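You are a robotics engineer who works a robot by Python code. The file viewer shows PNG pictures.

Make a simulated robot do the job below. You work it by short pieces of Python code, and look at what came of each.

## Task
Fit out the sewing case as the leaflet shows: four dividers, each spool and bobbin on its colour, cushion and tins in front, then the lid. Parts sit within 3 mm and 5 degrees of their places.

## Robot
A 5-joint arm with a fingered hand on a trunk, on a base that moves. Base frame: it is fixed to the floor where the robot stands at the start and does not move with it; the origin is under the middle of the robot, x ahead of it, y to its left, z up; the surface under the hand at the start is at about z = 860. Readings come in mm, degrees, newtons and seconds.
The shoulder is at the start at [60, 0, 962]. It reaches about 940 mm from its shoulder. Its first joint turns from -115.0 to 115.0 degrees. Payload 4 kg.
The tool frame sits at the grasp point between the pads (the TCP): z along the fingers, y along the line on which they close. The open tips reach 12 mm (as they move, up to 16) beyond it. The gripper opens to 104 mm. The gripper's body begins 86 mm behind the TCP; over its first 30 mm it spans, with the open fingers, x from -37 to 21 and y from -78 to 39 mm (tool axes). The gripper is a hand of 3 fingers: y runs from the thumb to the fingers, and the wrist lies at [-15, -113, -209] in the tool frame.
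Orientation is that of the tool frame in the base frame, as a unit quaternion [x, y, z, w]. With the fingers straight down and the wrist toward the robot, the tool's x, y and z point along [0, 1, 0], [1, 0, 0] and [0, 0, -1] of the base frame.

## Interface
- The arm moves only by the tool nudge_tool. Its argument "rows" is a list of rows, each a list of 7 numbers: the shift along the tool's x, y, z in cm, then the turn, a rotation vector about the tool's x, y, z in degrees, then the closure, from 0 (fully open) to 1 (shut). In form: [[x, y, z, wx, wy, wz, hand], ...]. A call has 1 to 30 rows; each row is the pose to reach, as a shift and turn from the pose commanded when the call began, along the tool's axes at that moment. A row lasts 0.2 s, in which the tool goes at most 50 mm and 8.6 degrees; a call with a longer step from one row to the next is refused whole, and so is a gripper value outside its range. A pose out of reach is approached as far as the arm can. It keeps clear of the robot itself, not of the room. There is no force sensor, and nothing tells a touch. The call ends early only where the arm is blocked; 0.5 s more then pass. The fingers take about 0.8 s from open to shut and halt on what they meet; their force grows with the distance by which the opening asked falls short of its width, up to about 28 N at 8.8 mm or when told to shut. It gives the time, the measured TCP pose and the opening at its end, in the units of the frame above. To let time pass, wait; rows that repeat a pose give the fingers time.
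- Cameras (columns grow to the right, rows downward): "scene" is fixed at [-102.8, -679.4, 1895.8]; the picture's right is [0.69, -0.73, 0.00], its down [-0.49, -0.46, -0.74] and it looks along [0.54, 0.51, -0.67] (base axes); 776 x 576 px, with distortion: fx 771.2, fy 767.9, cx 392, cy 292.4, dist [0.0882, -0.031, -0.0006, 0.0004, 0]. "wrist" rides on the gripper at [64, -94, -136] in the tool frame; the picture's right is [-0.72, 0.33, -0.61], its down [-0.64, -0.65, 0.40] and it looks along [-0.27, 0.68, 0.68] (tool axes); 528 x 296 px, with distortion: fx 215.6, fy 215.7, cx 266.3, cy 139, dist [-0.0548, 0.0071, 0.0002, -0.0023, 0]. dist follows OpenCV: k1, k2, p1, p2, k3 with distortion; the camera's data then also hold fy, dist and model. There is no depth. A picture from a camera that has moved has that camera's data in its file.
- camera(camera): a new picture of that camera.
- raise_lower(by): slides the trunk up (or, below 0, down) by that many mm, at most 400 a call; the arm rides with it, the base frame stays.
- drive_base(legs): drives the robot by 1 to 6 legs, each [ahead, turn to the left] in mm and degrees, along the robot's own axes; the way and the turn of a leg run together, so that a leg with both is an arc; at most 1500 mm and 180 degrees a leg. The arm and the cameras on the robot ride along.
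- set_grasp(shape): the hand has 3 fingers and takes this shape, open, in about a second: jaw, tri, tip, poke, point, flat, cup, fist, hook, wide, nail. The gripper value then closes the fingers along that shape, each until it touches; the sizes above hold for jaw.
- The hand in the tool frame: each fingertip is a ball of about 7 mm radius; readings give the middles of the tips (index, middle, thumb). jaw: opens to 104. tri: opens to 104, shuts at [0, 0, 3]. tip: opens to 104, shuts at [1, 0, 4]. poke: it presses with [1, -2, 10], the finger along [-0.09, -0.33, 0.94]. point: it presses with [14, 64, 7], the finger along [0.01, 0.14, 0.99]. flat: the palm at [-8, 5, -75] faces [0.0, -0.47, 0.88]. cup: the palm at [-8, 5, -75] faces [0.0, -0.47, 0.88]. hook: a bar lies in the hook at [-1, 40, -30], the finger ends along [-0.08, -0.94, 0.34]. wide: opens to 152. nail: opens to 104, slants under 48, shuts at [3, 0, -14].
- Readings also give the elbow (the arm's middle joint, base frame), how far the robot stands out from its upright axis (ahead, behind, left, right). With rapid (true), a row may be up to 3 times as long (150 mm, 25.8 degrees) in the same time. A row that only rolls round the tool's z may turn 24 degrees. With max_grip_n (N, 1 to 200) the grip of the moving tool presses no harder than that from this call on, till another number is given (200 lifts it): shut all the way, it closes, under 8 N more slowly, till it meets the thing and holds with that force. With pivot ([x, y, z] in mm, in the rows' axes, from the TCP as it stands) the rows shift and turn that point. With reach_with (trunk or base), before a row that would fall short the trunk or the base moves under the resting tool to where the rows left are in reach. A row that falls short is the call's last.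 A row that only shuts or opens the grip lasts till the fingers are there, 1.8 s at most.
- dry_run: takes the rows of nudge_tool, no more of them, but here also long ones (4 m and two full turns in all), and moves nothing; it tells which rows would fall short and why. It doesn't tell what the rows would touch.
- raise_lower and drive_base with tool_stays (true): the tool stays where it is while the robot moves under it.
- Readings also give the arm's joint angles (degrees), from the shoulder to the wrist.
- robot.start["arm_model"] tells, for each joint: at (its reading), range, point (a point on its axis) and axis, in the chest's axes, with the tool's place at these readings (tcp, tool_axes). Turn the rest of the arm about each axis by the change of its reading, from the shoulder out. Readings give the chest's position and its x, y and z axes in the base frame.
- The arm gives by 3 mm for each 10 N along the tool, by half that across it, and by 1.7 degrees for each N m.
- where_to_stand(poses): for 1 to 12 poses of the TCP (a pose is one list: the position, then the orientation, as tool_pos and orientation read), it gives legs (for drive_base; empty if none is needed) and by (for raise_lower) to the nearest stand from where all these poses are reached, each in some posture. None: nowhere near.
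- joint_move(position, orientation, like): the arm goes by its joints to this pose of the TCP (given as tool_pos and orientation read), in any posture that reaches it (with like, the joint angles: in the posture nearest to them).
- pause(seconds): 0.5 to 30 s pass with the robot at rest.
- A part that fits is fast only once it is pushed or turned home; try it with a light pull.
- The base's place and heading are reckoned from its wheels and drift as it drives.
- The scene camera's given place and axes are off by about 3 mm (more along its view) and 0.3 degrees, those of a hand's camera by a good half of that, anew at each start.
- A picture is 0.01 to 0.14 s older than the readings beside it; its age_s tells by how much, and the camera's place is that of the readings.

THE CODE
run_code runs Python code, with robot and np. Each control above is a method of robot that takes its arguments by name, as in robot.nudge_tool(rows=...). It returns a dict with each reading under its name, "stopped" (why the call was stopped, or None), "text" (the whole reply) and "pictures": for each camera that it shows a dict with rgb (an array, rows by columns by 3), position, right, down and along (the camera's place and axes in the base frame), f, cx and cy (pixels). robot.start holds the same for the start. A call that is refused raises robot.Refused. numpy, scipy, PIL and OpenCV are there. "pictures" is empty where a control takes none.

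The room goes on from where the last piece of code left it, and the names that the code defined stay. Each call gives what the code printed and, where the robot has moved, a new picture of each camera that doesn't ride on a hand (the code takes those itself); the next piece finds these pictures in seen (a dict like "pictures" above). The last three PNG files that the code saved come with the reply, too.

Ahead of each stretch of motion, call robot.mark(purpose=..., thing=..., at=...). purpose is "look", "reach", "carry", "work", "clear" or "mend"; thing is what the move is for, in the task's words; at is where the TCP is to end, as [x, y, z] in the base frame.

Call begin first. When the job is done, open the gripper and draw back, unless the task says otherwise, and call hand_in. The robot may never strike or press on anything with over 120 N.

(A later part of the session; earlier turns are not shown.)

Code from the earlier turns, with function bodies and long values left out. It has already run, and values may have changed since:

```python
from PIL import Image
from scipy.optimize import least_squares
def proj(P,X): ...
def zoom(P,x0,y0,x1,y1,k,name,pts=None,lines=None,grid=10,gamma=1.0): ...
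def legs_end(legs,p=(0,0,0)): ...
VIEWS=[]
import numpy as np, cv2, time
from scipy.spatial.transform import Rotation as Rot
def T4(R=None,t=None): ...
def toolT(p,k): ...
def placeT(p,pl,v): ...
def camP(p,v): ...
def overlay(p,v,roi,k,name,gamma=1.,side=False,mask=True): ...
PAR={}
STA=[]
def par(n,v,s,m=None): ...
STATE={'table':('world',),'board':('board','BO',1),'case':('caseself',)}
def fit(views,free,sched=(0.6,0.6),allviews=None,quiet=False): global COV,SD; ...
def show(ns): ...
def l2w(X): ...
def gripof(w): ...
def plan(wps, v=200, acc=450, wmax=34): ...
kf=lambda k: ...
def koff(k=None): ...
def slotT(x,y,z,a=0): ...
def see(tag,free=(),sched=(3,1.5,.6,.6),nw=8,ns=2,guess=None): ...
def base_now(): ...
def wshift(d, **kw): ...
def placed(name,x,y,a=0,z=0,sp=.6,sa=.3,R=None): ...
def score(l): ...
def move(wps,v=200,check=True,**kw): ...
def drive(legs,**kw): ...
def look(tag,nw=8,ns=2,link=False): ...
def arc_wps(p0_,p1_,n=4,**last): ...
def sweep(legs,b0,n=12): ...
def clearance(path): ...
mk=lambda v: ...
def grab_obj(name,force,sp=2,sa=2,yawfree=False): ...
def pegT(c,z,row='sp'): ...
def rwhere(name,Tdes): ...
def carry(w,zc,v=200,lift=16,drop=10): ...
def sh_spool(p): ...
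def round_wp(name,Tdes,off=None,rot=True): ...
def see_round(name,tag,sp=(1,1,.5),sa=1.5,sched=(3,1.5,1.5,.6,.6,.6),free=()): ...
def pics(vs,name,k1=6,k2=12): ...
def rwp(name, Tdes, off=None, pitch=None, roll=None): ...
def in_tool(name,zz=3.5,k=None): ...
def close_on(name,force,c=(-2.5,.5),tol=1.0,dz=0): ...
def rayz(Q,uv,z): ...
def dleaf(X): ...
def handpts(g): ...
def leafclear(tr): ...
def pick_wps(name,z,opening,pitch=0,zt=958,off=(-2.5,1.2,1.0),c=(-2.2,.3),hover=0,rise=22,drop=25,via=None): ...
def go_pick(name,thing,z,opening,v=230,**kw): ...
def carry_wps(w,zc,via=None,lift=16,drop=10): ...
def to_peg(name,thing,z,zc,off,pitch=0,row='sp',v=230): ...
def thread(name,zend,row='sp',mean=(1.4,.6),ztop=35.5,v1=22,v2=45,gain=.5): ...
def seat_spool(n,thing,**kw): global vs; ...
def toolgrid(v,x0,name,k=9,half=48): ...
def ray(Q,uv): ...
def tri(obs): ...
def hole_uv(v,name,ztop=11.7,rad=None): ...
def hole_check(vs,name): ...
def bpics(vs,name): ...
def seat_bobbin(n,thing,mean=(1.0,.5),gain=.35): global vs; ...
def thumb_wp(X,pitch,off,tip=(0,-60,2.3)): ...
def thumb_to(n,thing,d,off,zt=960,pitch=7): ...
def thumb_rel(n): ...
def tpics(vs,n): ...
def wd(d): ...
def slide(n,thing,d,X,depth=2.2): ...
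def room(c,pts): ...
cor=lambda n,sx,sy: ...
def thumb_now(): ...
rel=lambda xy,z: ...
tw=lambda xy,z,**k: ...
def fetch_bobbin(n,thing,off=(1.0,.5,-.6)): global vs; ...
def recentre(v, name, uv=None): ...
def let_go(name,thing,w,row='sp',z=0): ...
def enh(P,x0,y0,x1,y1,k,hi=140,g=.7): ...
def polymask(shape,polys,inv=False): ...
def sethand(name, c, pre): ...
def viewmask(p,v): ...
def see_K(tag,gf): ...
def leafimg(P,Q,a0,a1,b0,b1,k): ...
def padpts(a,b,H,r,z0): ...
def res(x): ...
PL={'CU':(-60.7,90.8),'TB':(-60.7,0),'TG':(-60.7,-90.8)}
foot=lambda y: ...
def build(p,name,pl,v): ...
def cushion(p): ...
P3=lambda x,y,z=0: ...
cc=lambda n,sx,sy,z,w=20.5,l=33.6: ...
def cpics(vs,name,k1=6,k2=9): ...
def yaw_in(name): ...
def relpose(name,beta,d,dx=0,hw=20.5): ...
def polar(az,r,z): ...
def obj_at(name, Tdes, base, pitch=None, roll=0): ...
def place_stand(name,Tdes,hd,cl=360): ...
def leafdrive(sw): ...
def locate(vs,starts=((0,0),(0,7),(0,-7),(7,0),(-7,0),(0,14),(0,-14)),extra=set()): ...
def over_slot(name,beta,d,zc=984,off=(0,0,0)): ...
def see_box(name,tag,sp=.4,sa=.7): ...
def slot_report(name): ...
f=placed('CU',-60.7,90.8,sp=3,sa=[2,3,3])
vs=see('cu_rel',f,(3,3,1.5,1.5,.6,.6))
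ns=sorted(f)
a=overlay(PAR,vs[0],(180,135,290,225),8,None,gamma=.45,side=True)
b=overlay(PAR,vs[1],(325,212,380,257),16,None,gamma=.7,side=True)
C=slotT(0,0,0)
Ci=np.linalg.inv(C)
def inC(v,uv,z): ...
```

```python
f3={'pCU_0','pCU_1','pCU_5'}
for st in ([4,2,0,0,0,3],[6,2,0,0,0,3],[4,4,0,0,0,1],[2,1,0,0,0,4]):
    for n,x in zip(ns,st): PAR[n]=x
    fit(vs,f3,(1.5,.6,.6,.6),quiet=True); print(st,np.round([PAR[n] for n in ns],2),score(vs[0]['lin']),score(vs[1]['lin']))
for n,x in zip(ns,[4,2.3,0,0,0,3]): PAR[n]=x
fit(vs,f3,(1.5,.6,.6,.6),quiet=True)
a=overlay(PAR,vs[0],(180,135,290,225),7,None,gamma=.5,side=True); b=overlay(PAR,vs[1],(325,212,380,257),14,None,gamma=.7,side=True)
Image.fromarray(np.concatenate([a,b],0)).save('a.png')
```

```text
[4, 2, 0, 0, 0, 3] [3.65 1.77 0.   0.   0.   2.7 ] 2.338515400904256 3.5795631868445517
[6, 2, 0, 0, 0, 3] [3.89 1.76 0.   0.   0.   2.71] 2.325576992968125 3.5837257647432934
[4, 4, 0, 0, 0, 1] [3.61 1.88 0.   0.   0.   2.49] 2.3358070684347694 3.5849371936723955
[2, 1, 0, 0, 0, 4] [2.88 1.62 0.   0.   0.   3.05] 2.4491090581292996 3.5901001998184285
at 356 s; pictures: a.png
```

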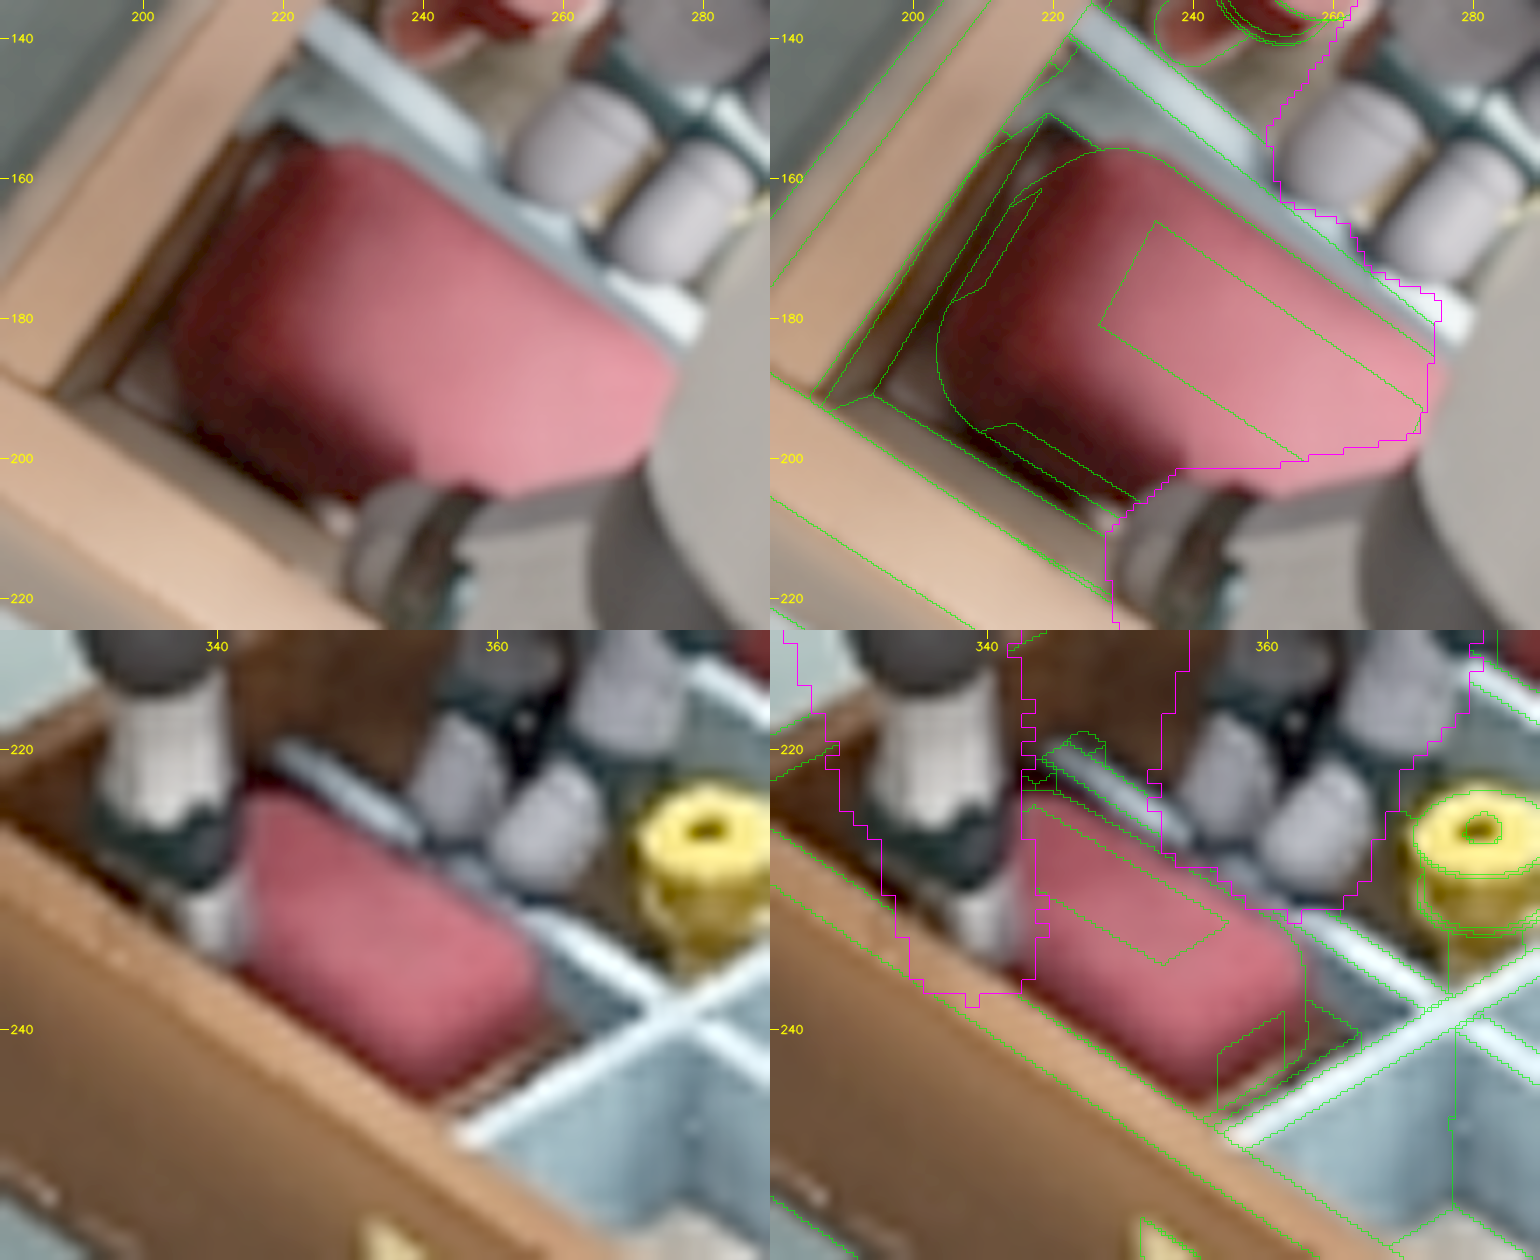

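```python
def tips_case(k=None):
    k=len(STA)-1 if k is None else k
    Tt=np.linalg.inv(slotT(0,0,0))@toolT(PAR,k); ft=np.array(STA[k]['r']['fingertips'])@Tt[:3,:3].T+Tt[:3,3]; print('tips in case',ft.round(1).tolist()); return ft
tips_case()
w1=wshift([0,0,-1.0],grip=gripof(29),blend=.5); w2=wshift([-3.8,-2.0,-1.0],v=10)
robot.mark(purpose='mend',thing='cushion',at=[float(a) for a in l2w(w2['p']).round(0)])
move([w1,w2],v=20)
def measure(name,tag,x0,pre_sd=(3,3),cm=None):
    x,y=PL[name]; f=placed(name,x,y,sp=3,sa=[2,3,3]); ns=sorted(f)
    f3={ns[0],ns[1],ns[5]}
    for n,a in zip(ns,[x0[0],x0[1],0,0,0,x0[2]]): PAR[n]=a
    vs=see(tag,f3,(3,1.5,1.5,.6,.6,.6)); show(sorted(f3)); print('score',round(score(vs[0]['lin']),2)); tips_case()
    X=placeT(PAR,STATE[name],vs[0])[:3,3]; u=proj(camP(PAR,vs[1]),X+[0,0,35]).astype(int)
    a=overlay(PAR,vs[0],(180,135,290,225),7,None,gamma=.5,side=True); b=overlay(PAR,vs[1],(u[0]-27,u[1]-22,u[0]+28,u[1]+23),14,None,gamma=.7,side=True)
    Image.fromarray(np.concatenate([a,b],0)).save('a.png'); return vs
vs=measure('CU','cu_push',(1.2,.5,1))
```

```text
tips in case [[-28.1, 95.9, 43.1], [-27.7, 79.9, 42.0], [-81.4, 90.8, 51.4]]
t 357.6  read-cmd [-1.1 -0.6  2. ] [-0.11  0.01  0.04] fk-cmd [-0.1 -0.6  2.8] w 28.4 chz 1069.4 qc [69.27 58.84 48.68 44.19  0.17] dq [ 0.03 -0.14 -0.18  0.21 -0.17]
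tiles 225 med shift 0.35 koff [ 0.28 -1.84  2.73 -0.27 -0.06  0.06] reading [-0.89 -0.77  2.76 -0.17  0.01  0.07]
pCU_0 3.79(0.13), pCU_1 1.56(0.22), pCU_5 3.13(0.41)
score 2.87
tips in case [[-36.8, 94.5, 44.8], [-36.7, 78.7, 44.3], [-76.1, 90.1, 51.4]]
at 358 s; pictures: scene, a.png
```

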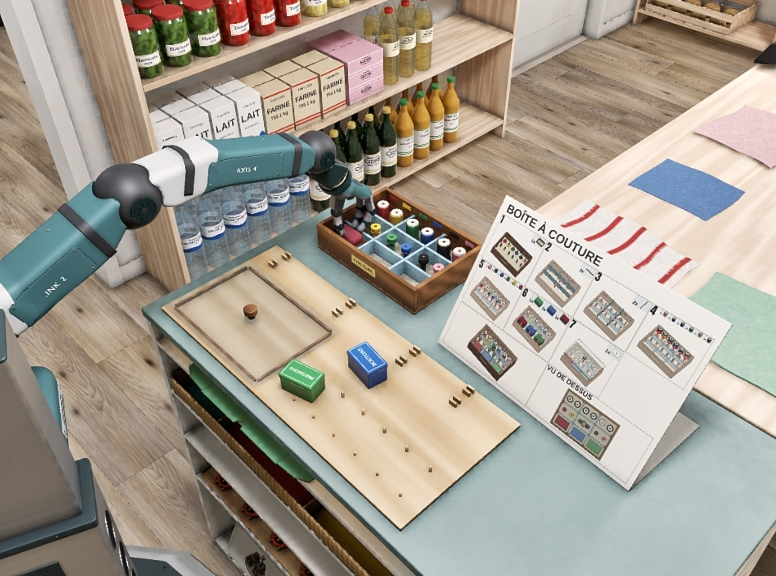

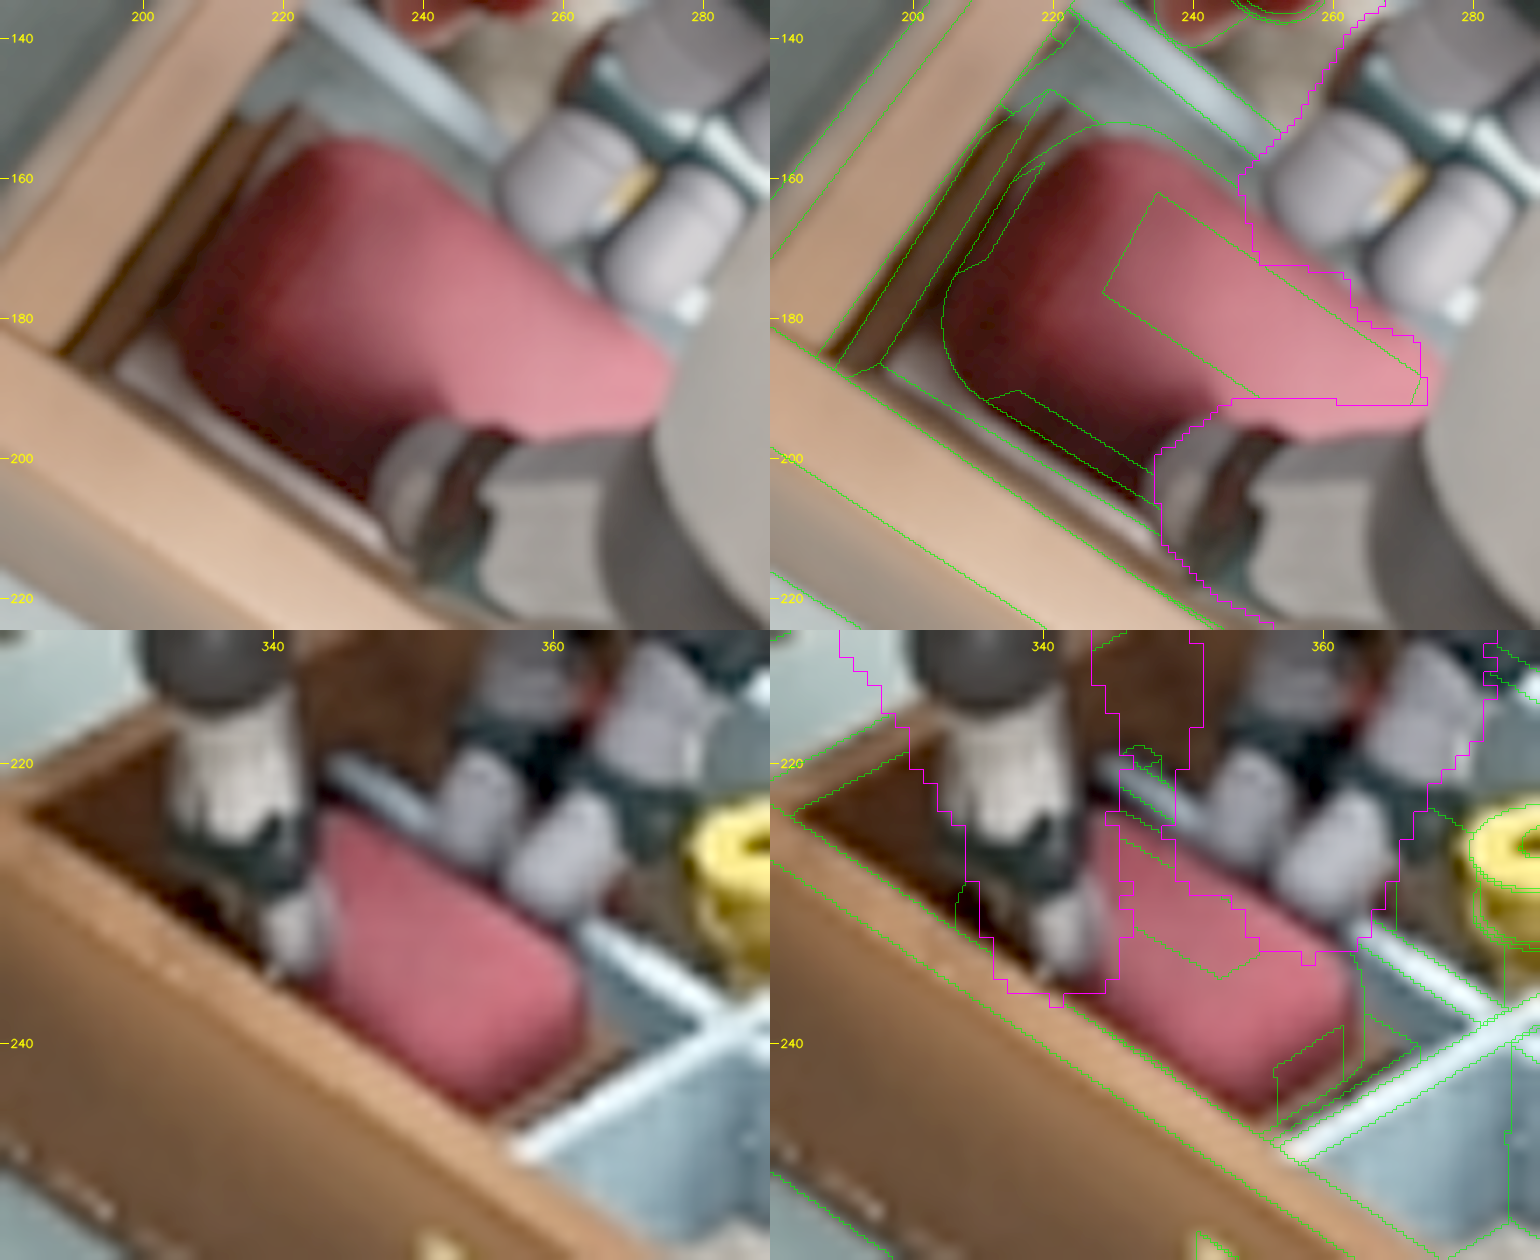

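```python
def placed2(name,x0=(0,0,0),sp=3,sa=3):
    n=0
    while 'q%s%d_0'%(name,n) in PAR: n+=1
    pre='q%s%d_'%(name,n); x,y=PL[name]
    for i in range(6): par(pre+str(i),0,sp if i<3 else sa)
    PAR[pre+'0'],PAR[pre+'1'],PAR[pre+'5']=x0
    STATE[name]=('case',pre,T4(np.eye(3),[x,y,0])); return [pre+str(i) for i in range(6)]
def bpics(vs,name,roi=(180,135,290,225)):
    X=placeT(PAR,STATE[name],vs[0])[:3,3]; u=proj(camP(PAR,vs[1]),X+[0,0,35]).astype(int)
    a=overlay(PAR,vs[0],roi,7,None,gamma=.5,side=True); b=overlay(PAR,vs[1],(u[0]-27,u[1]-22,u[0]+28,u[1]+23),14,None,gamma=.7,side=True)
    Image.fromarray(np.concatenate([a,b],0)).save('a.png')
def measure(name,tag,x0,roi=(180,135,290,225)):
    ns=placed2(name,x0); f3={ns[0],ns[1],ns[5]}
    vs=see(tag,f3,(3,1.5,1.5,.6,.6,.6)); show(sorted(f3)); print('score',round(score(vs[0]['lin']),2)); tips_case(); bpics(vs,name,roi); return vs,ns
ns=placed2('CU',(1,.5,0)); f3={ns[0],ns[1],ns[5]}
for v in vs: v['state']['CU']=STATE['CU']
fit(vs,f3|kf(vs[0]['k']),(3,1.5,1.5,.6,.6,.6),quiet=True); show(sorted(f3)); print(score(vs[0]['lin']),koff()); tips_case(); bpics(vs,'CU')
```

```text
qCU0_0 1.57(0.10), qCU0_1 0.54(0.24), qCU0_5 0.28(0.44)
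2.8079501506806253 [ 0.30576757 -1.84595739  2.66417833 -0.30738841 -0.03385942  0.04313295]
tips in case [[-36.8, 94.5, 44.8], [-36.7, 78.7, 44.2], [-76.1, 90.2, 51.3]]
at 358 s; pictures: a.png
```

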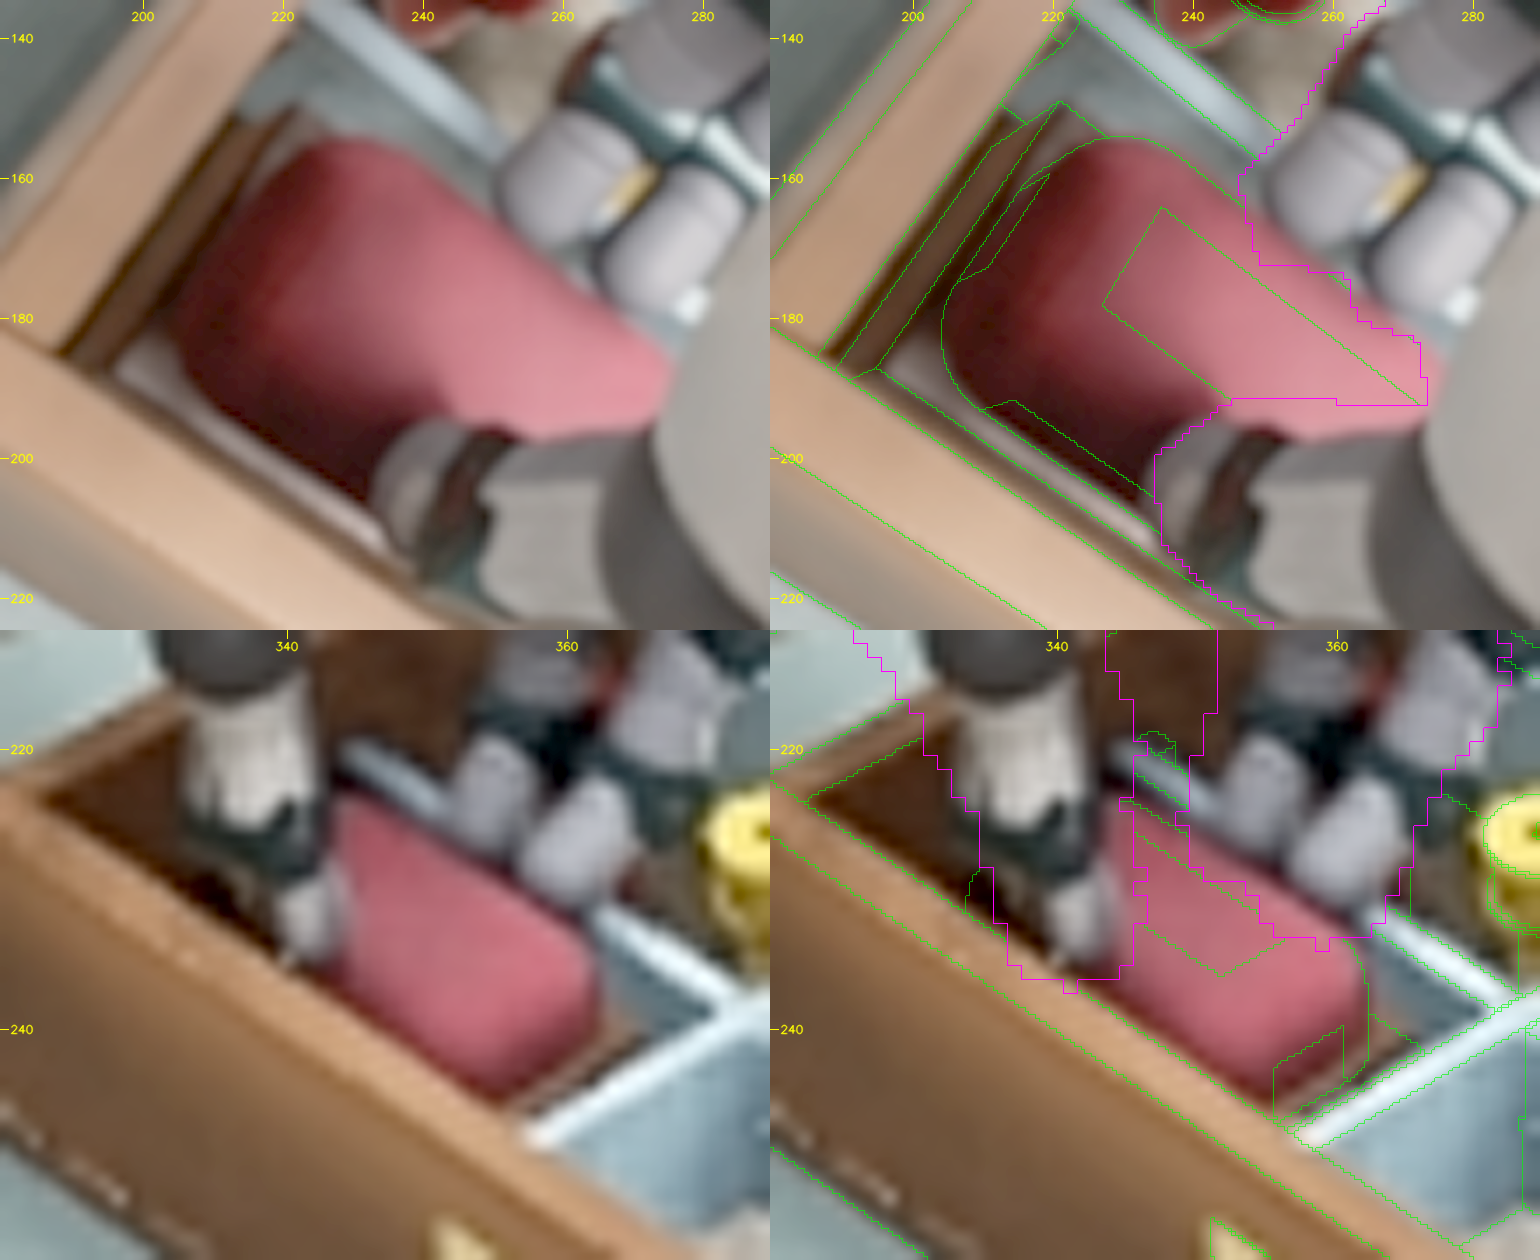

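```python
w2=wshift([-2.0,-.3,-.5]); robot.mark(purpose='mend',thing='cushion',at=[float(a) for a in l2w(w2['p']).round(0)])
move([w2],v=10)
vs,ns=measure('CU','cu_push2',(0,.3,0))
```

```text
t 358.5  read-cmd [-0.5 -0.6  2.4] [-0.11  0.01  0.07] fk-cmd [-1.1 -0.7  2.9] w 29.4 chz 1069.5 qc [69.3  58.32 49.75 43.64  0.17] dq [ 0.1  -0.12 -0.25  0.36 -0.17]
tiles 232 med shift 0.35 koff [-0.03 -1.64  2.7  -0.2   0.    0.07] reading [-1.13 -0.74  3.24 -0.12  0.09  0.09]
qCU1_0 -0.21(0.17), qCU1_1 0.35(0.20), qCU1_5 -1.16(0.64)
score 2.83
tips in case [[-38.0, 95.0, 44.6], [-38.0, 76.9, 43.7], [-80.5, 90.2, 52.1]]
at 358 s; pictures: scene, a.png
```

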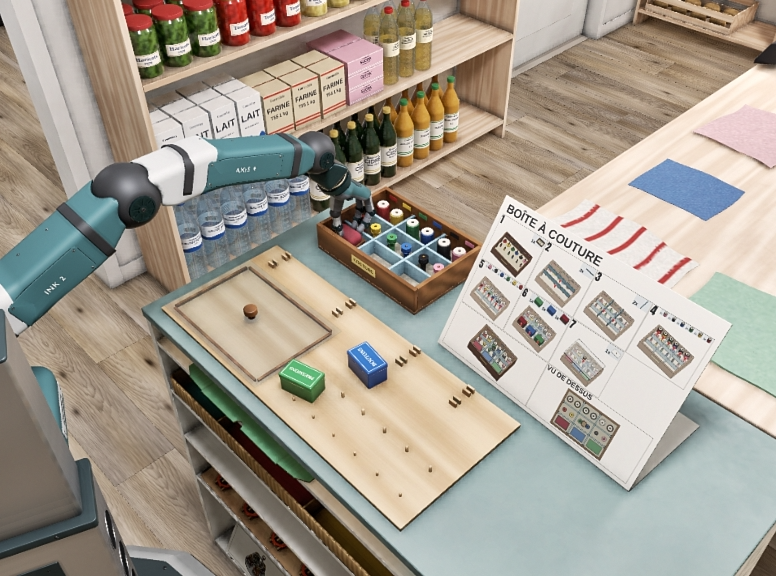

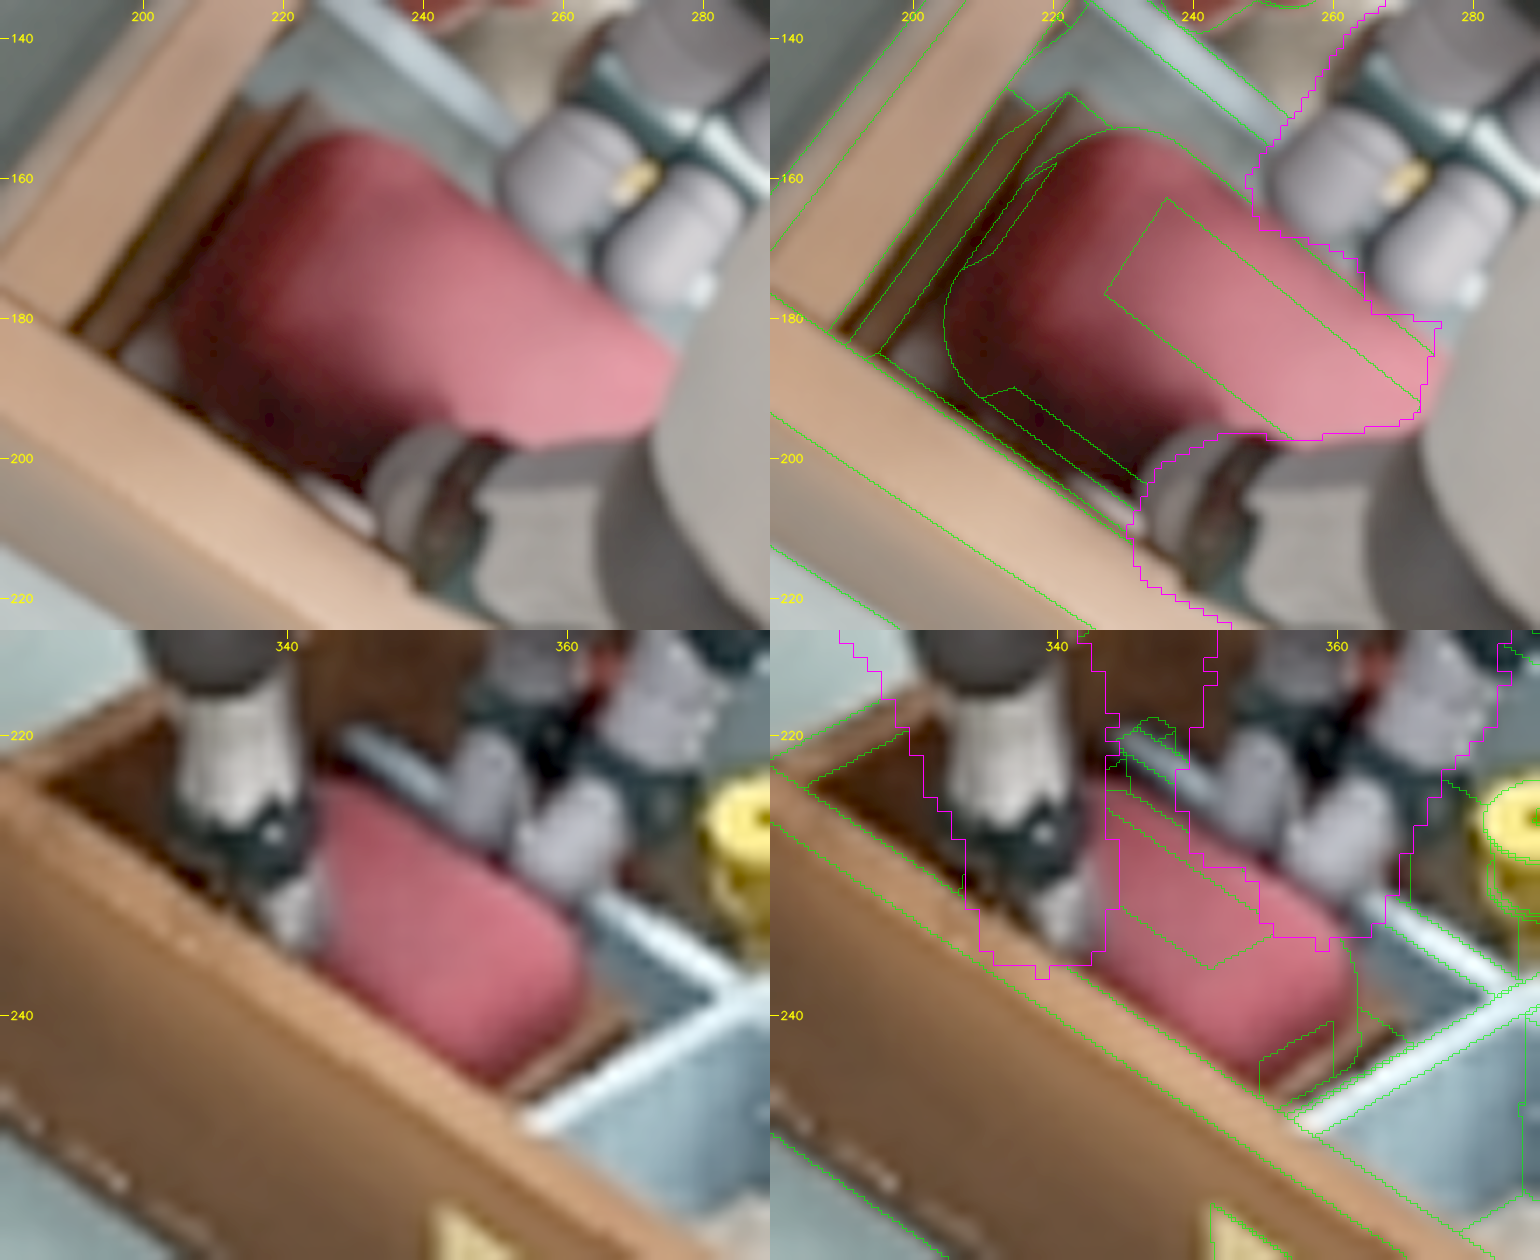

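```python
print([ (y,round(float(foot(y)),1)) for y in (-200,-100,0,100,200,300,400)])
print({k:round(float(PAR[k]),2) for k in PAR if k[:2] in('TB','TG','LD','tn','ti','ld')})
b0=base_now(); print(b0)
def shoulder(b): return b[:2]+60*np.array([np.cos(np.radians(b[2])),np.sin(np.radians(b[2]))])
def misal(name,b):
    s=shoulder(b); return np.degrees(np.arctan2(PAR[name+'y']-s[1],PAR[name+'x']-s[0]))-PAR[name+'a'], np.hypot(PAR[name+'y']-s[1],PAR[name+'x']-s[0])
for turn in (15,20,25,30):
    L=least_squares(lambda x:[misal('TB',legs_end([[x[0],turn]],b0))[0]],[-200.]).x[0]
    b=legs_end([[L,turn]],b0); print(turn,round(L),b.round(1),shoulder(b).round(1),misal('TB',b),clearance(sweep([[L,turn]],b0)))
```

```text
[(-200, 331.6), (-100, 337.1), (0, 342.6), (100, 348.1), (200, 353.6), (300, 359.1), (400, 364.6)]
{'TBx': 534.15, 'TBy': -20.7, 'TBa': -12.1, 'TGx': 432.58, 'TGy': 35.88, 'TGa': 11.55, 'tin': 0.9, 'LDx': 481.24, 'LDy': 233.59, 'LDa': -3.43}
[ -2.97105201 237.03525182  65.13150982]
15 -201 [-62.8  45.9  80.1] [-52.5 105. ] (np.float64(-2.007283228522283e-13), np.float64(599.9372700259556)) [364.56870611 370.7148642  376.45017446 381.77138834 386.67549184 391.15970723 395.2214946  398.85855332 402.06882331 404.85048624 407.20196656]
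20 -200 [-54.1  44.5  85.1] [-49.  104.3] (np.float64(0.0), np.float64(596.3876446413551)) [364.48145412 370.40464674 375.77879511 380.59848792 384.85887216 388.55565797 391.685123   394.24411616 396.23006074 397.64095708 398.47538451]
25 -200 [-45.4  43.5  90.1] [-45.5 103.5] (np.float64(-8.61760725001659e-08), np.float64(592.8529929680399)) [364.39618442 370.09831146 375.11259175 379.43113668 383.04715219 385.95494944 388.1499538  389.62871203 390.38889768 390.42931483 389.74989987]
30 -199 [-36.7  43.   95.1] [-42.1 102.8] (np.float64(-4.263256414560601e-14), np.float64(589.3198039176762)) [364.31284035 369.79567162 374.45125486 378.26904367 381.24038953 383.35856139 384.6187609  385.01813332 384.55577393 383.23273013 381.05199903]
at 358 s; pictures: none, as the robot has not moved
```

```python
legs=[[-200,20]]; b1=legs_end(legs,base_now()); mis,rr=misal('TB',b1); az=PAR['TBa']-b1[2]
p_end=polar(az,rr-2,952)
up1=wshift([1.2,0,10],v=60,blend=4); up2=wshift([2,0,48],blend=22)
W_=[up1,up2]+arc_wps(up2['p'],p_end,3,pitch=1.0,roll=0.0,grip=gripof(60))
tr=plan(W_,220); print('leaflet',leafclear(tr),len(tr),l2w(p_end)); print(np.array([np.r_[l2w(t[:3]),t[3:]] for t in tr]).round(1))
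robot.mark(purpose='reach',thing='blue tin',at=[534.,-21.,907.])
move(W_,v=220)
print('leafdrive',leafdrive(sweep(legs,base_now())))
vs=see('cu_after',set(ns[i] for i in (0,1,5)))
show([ns[0],ns[1],ns[5]])
drive(legs)
vs=look('tb_stand',8,4); k=vs[0]['k']
for i in range(6): par('k%d_%d'%(k,i),0,.7 if i<3 else .1)
locate(vs); print(misal('TB',base_now()))
overlay(PAR,vs[0],(100,60,400,296),4,'a.png',gamma=.8)
```

```text
leaflet 104.74737653294484 14 [525.7877685  -24.35224618 952.        ]
[[ 7.599e+02  2.529e+02  9.252e+02 -8.700e+00  2.000e-01  7.000e-01]
 [ 7.605e+02  2.529e+02  9.381e+02 -8.700e+00  2.000e-01  7.000e-01]
 [ 7.586e+02  2.487e+02  9.605e+02 -8.600e+00  2.000e-01  7.000e-01]
 [ 7.464e+02  2.271e+02  9.645e+02 -8.000e+00  2.000e-01  7.000e-01]
 [ 7.276e+02  1.940e+02  9.632e+02 -7.000e+00  1.000e-01  7.000e-01]
 [ 7.060e+02  1.585e+02  9.617e+02 -6.000e+00  1.000e-01  6.000e-01]
 [ 6.820e+02  1.245e+02  9.602e+02 -4.900e+00  1.000e-01  6.000e-01]
 [ 6.559e+02  9.210e+01  9.587e+02 -3.800e+00  1.000e-01  6.000e-01]
 [ 6.276e+02  6.160e+01  9.572e+02 -2.700e+00  1.000e-01  5.000e-01]
 [ 5.974e+02  3.300e+01  9.556e+02 -1.600e+00  0.000e+00  5.000e-01]
 [ 5.671e+02  7.900e+00  9.540e+02 -5.000e-01  0.000e+00  5.000e-01]
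 [ 5.445e+02 -9.800e+00  9.529e+02  3.000e-01  0.000e+00  4.000e-01]
 [ 5.307e+02 -2.050e+01  9.522e+02  8.000e-01  0.000e+00  4.000e-01]
 [ 5.258e+02 -2.440e+01  9.520e+02  1.000e+00  0.000e+00  4.000e-01]]
t 361.7  read-cmd [ 1.6 -0.9  1. ] [ 0.09 -0.19 -0.08] fk-cmd [ 1.  -0.6  0.2] w 58.0 chz 1069.4 qc [ 98.67  25.83 104.17  11.99   0.  ] dq [-0.07  0.07 -0.17  0.21  0.2 ]
leafdrive 139.50287518910605
tiles 176 med shift 0.36 koff [ 0.44 -0.3   0.75  0.08 -0.02 -0.08] reading [ 0.74 -0.7   0.84  0.09 -0.08 -0.07]
qCU1_0 -0.24(0.17), qCU1_1 0.36(0.19), qCU1_5 -1.24(0.64)
stand 16 odometry [-57.63  43.16  84.79] asked [-54.03  44.71  85.13]
sync: shift [ 0.44 -0.61  0.92] off-plane [-0.   -0.02  0.02] err 0.48
t 363.6  read-cmd [-1.6 -0.3 -0.9] [-0.07 -0.05  0.1 ] fk-cmd [-0.6 -0.2  0.7] w 58.0 chz 1070.3 qc [9.8670e+01 2.5930e+01 1.0398e+02 1.2170e+01 6.0000e-02] dq [ 0.03 -0.03 -0.08  0.13  0.04]
(0, 0) [84.5, -57.8, 42.5] 2.76
base [-57.7  42.6  84.5] koff [-0.   -0.   -0.16  0.05  0.03 -0.  ] score 2.73
(np.float64(0.24487552645557642), np.float64(598.893139532128))
at 364 s; pictures: scene, a.png
```

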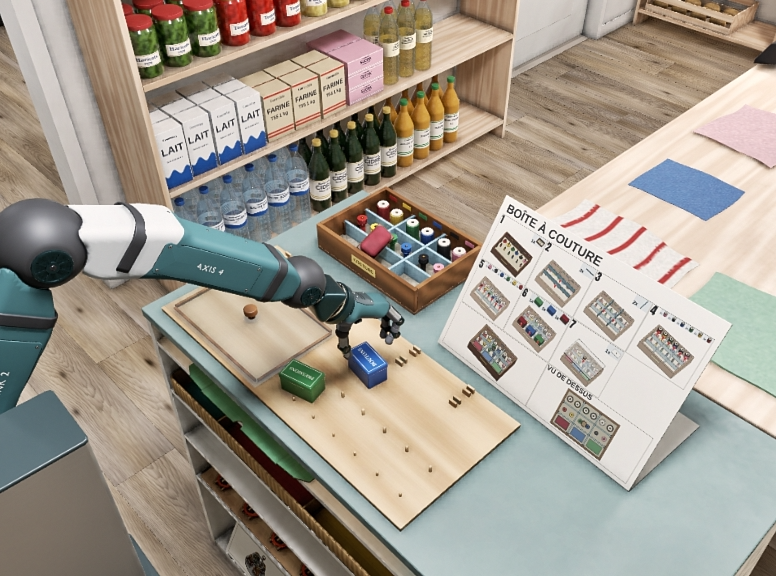

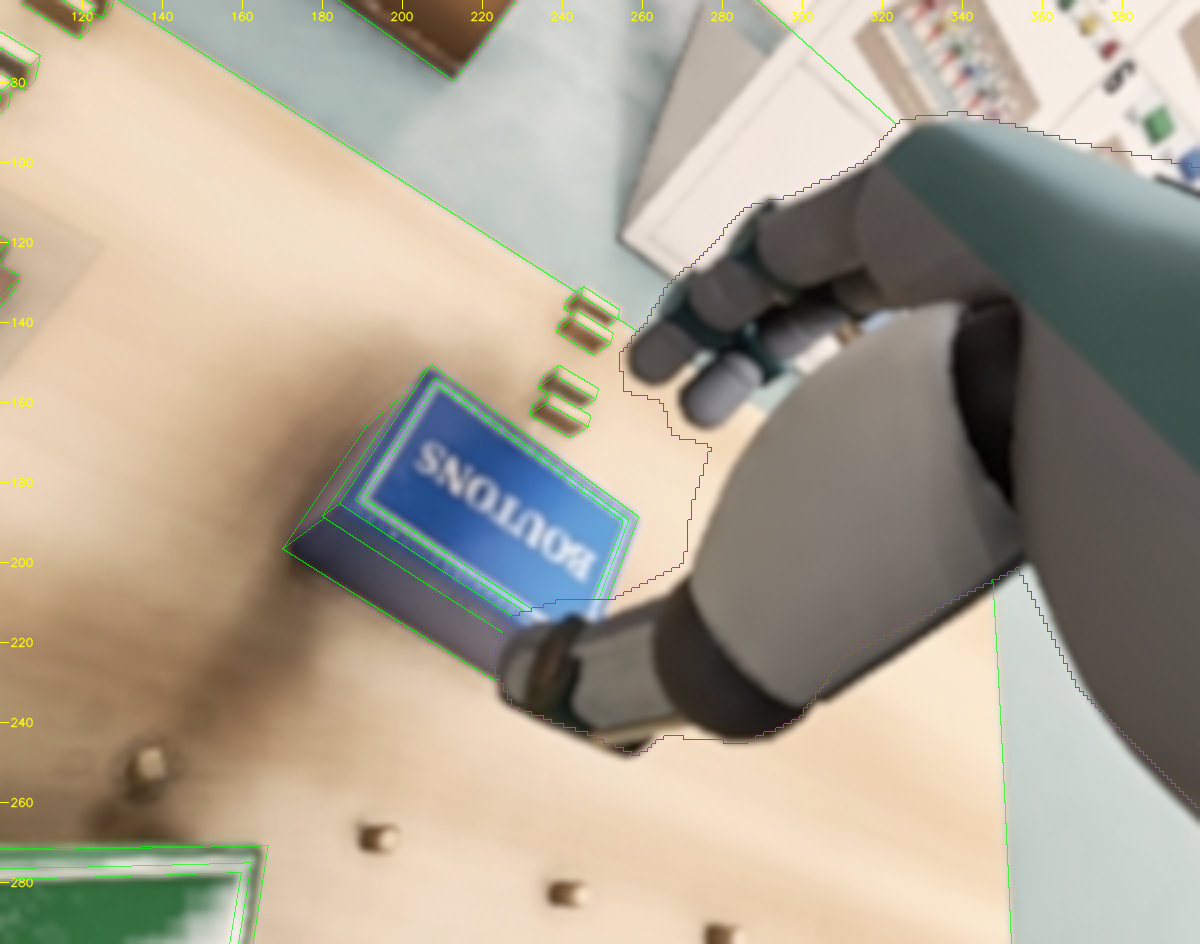

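```python
zoom(vs[1]['P'],310,175,490,320,8,'a.png',gamma=.8)
pv=[v for v in VIEWS if v['tag']=='cu_after']
zoom(pv[0]['P'],0,0,330,200,4,'b.png',gamma=.7)
zoom(vs[0]['P'],0,0,330,200,4,'c.png',gamma=.7)
```

```text
at 364 s; pictures: a.png, b.png, c.png
```

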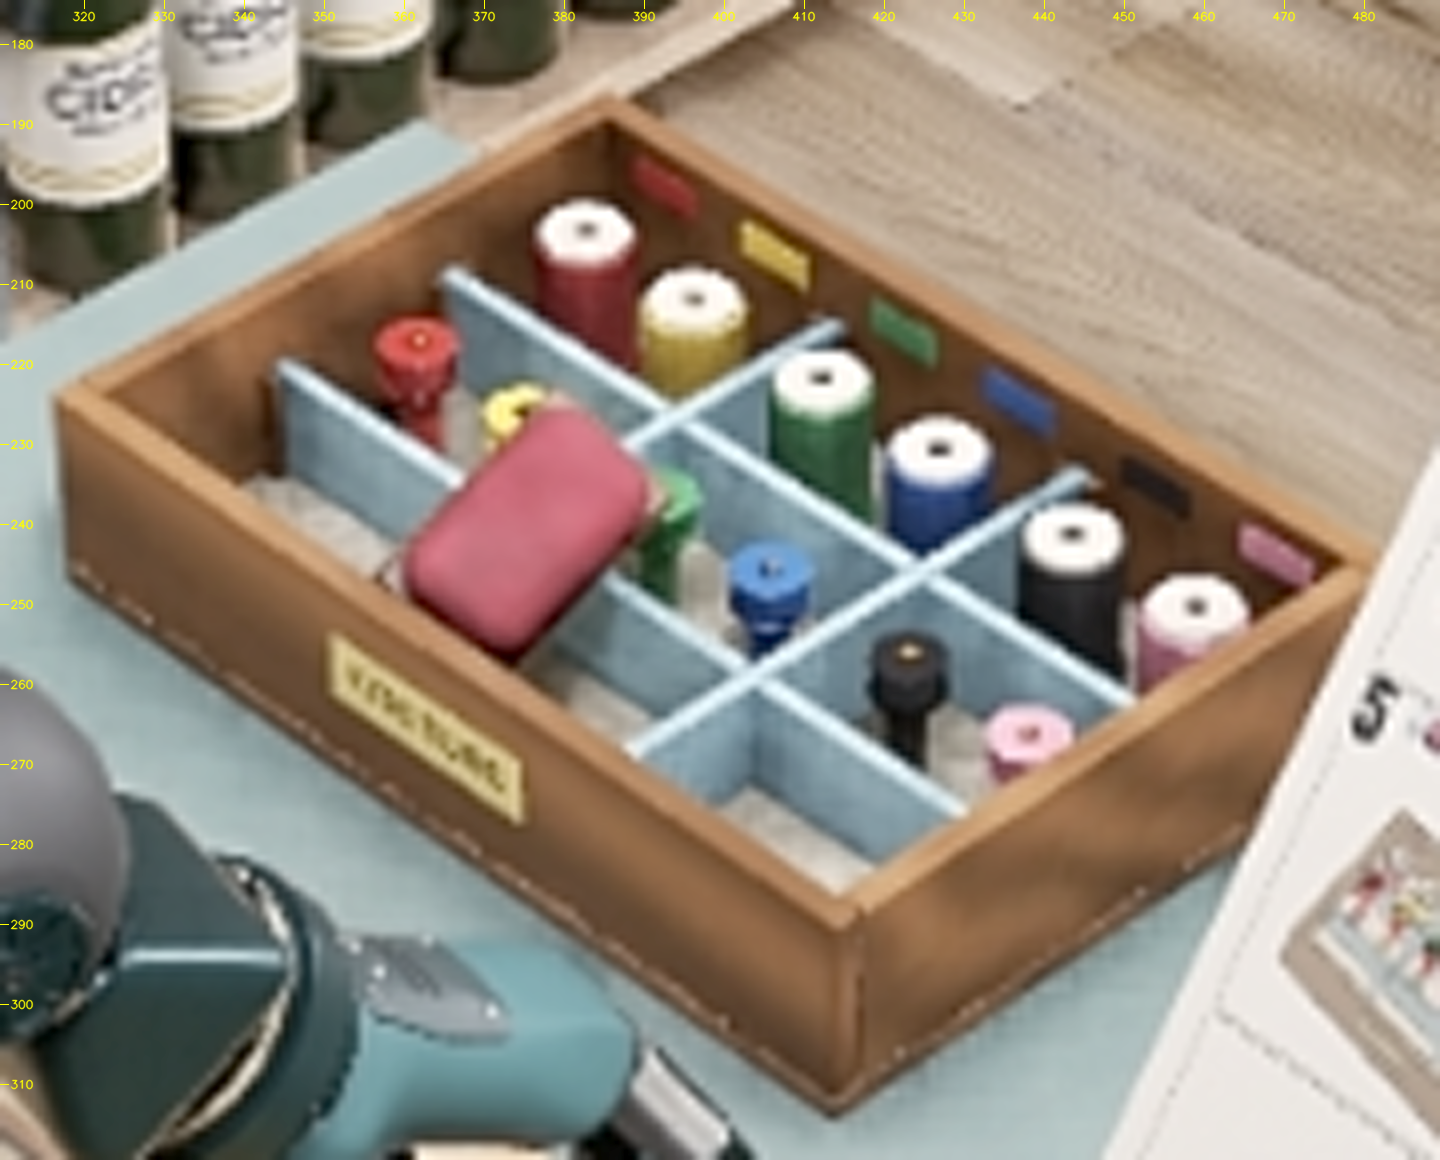

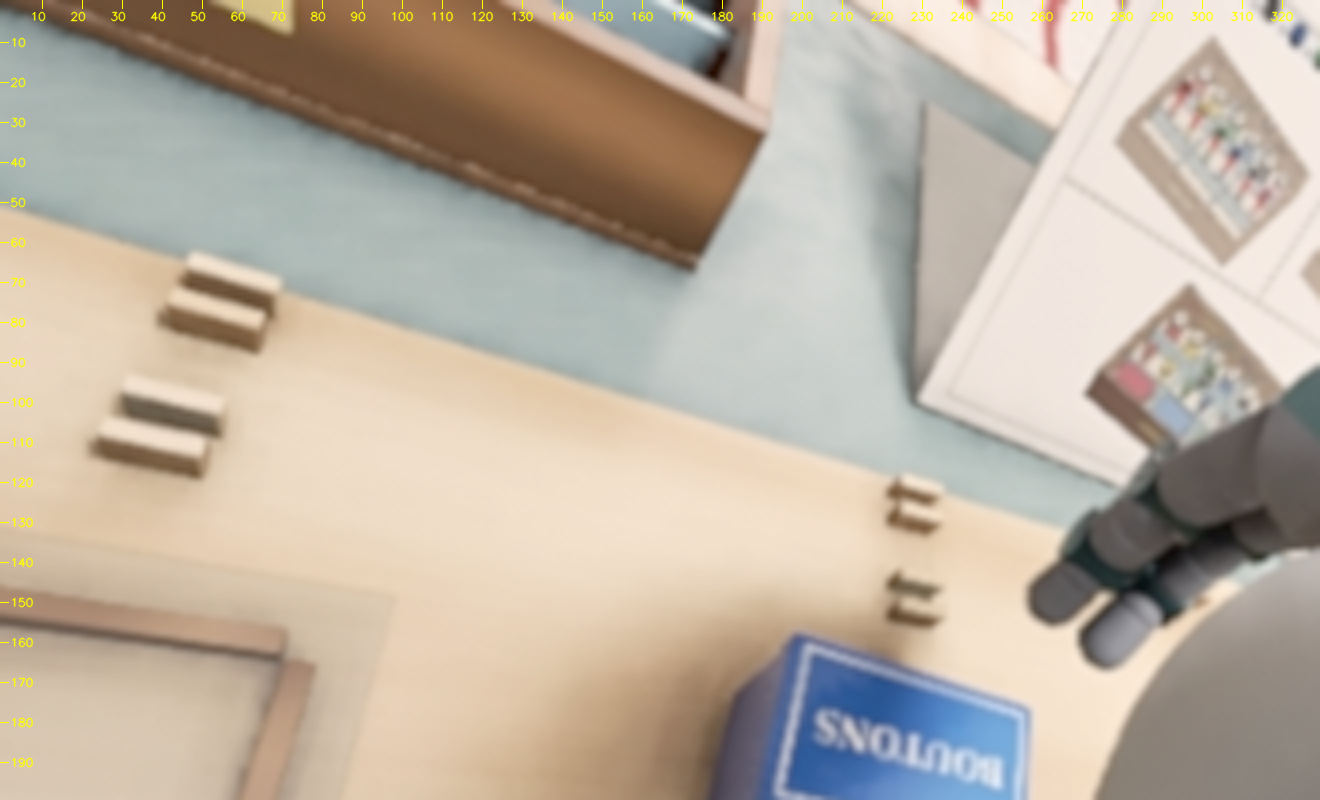

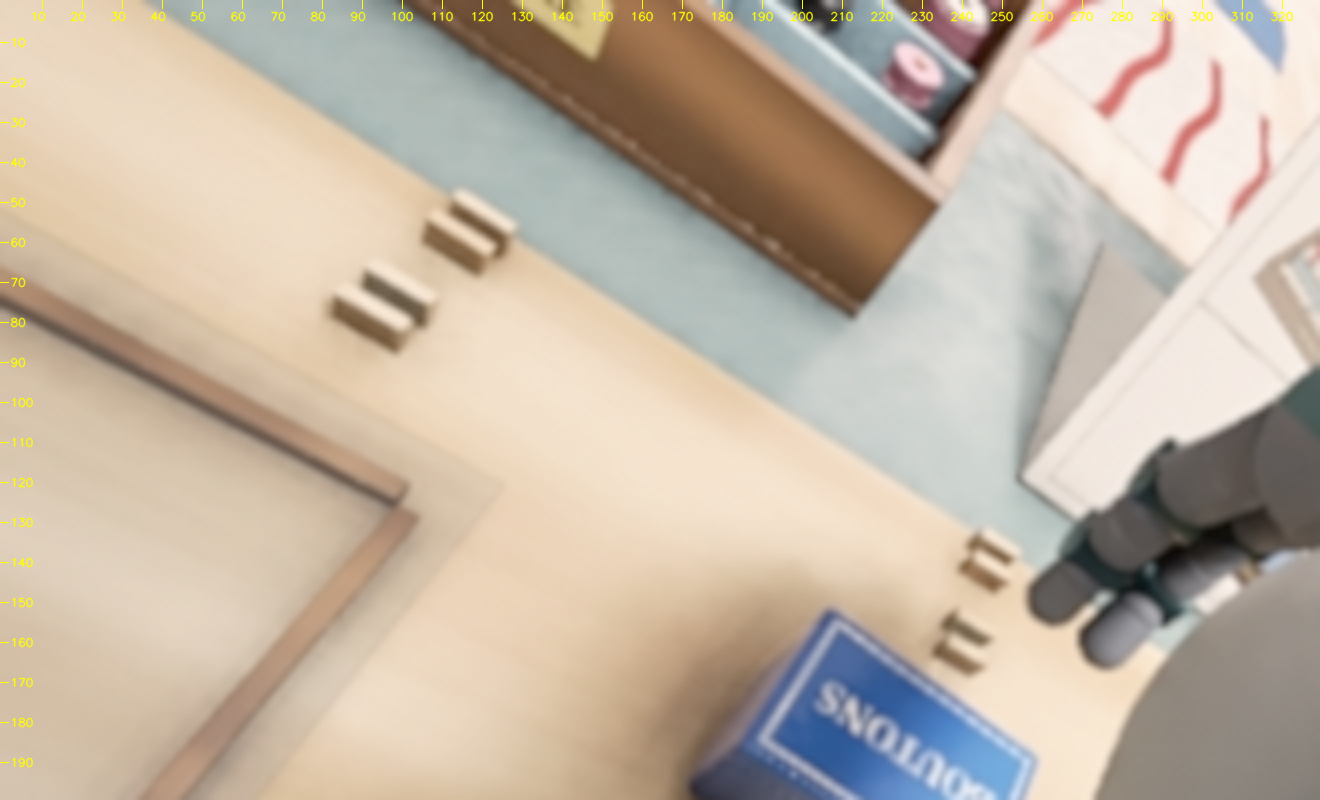

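```python
sv=vs[1]; Qs=camP(PAR,sv); C=slotT(0,0,0)
cor=np.array([[20.54,33.72,24.69],[-20.54,33.72,24.69],[20.54,-33.72,24.69],[-20.54,-33.72,24.69]])
# long axis along +x of the case: object +y -> case +x, object -x -> case +y
obs=[((-20.54,33.72,24.69),(378.2,223.5)),((20.54,33.72,24.69),(393,236.7)),((-20.54,-33.72,24.69),(356,247.6)),((20.54,-33.72,24.69),(373.5,258))]
def Tof(x): return T4(Rot.from_euler('zyx',x[3:],degrees=True).as_matrix(),x[:3])
def f_(x,z0):
    T=C@Tof(x); return np.r_[np.concatenate([proj(Qs,(T@np.r_[X,1])[:3])-uv for X,uv in obs]),(x[2]-z0)*3]
for z0 in (20,25,30,35,40):
    o=least_squares(f_,[-40,40,30,-80,-15,0],args=(z0,)); print(z0,o.x.round(1),o.fun.round(1))
zoom(sv['P'],345,212,405,268,22,'a.png',gamma=.6)
```

```text
20 [-33.2  37.9  20.  -78.  -14.1  22.9] [-0.5  0.8  0.3 -0.8  1.  -0.7 -0.8  0.8  0. ]
25 [-37.7  33.1  25.  -78.  -13.6  22.6] [-0.5  0.8  0.3 -0.8  0.9 -0.8 -0.7  0.8  0. ]
30 [-42.2  28.2  30.  -78.  -13.   22.3] [-0.6  0.8  0.4 -0.8  0.9 -0.8 -0.7  0.8  0. ]
35 [-46.7  23.4  35.  -77.9 -12.5  22.1] [-0.6  0.7  0.5 -0.8  0.8 -0.8 -0.7  0.8  0. ]
40 [-51.2  18.5  40.  -77.9 -11.9  21.8] [-0.6  0.7  0.6 -0.7  0.7 -0.8 -0.6  0.8  0. ]
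at 364 s; pictures: a.png
```

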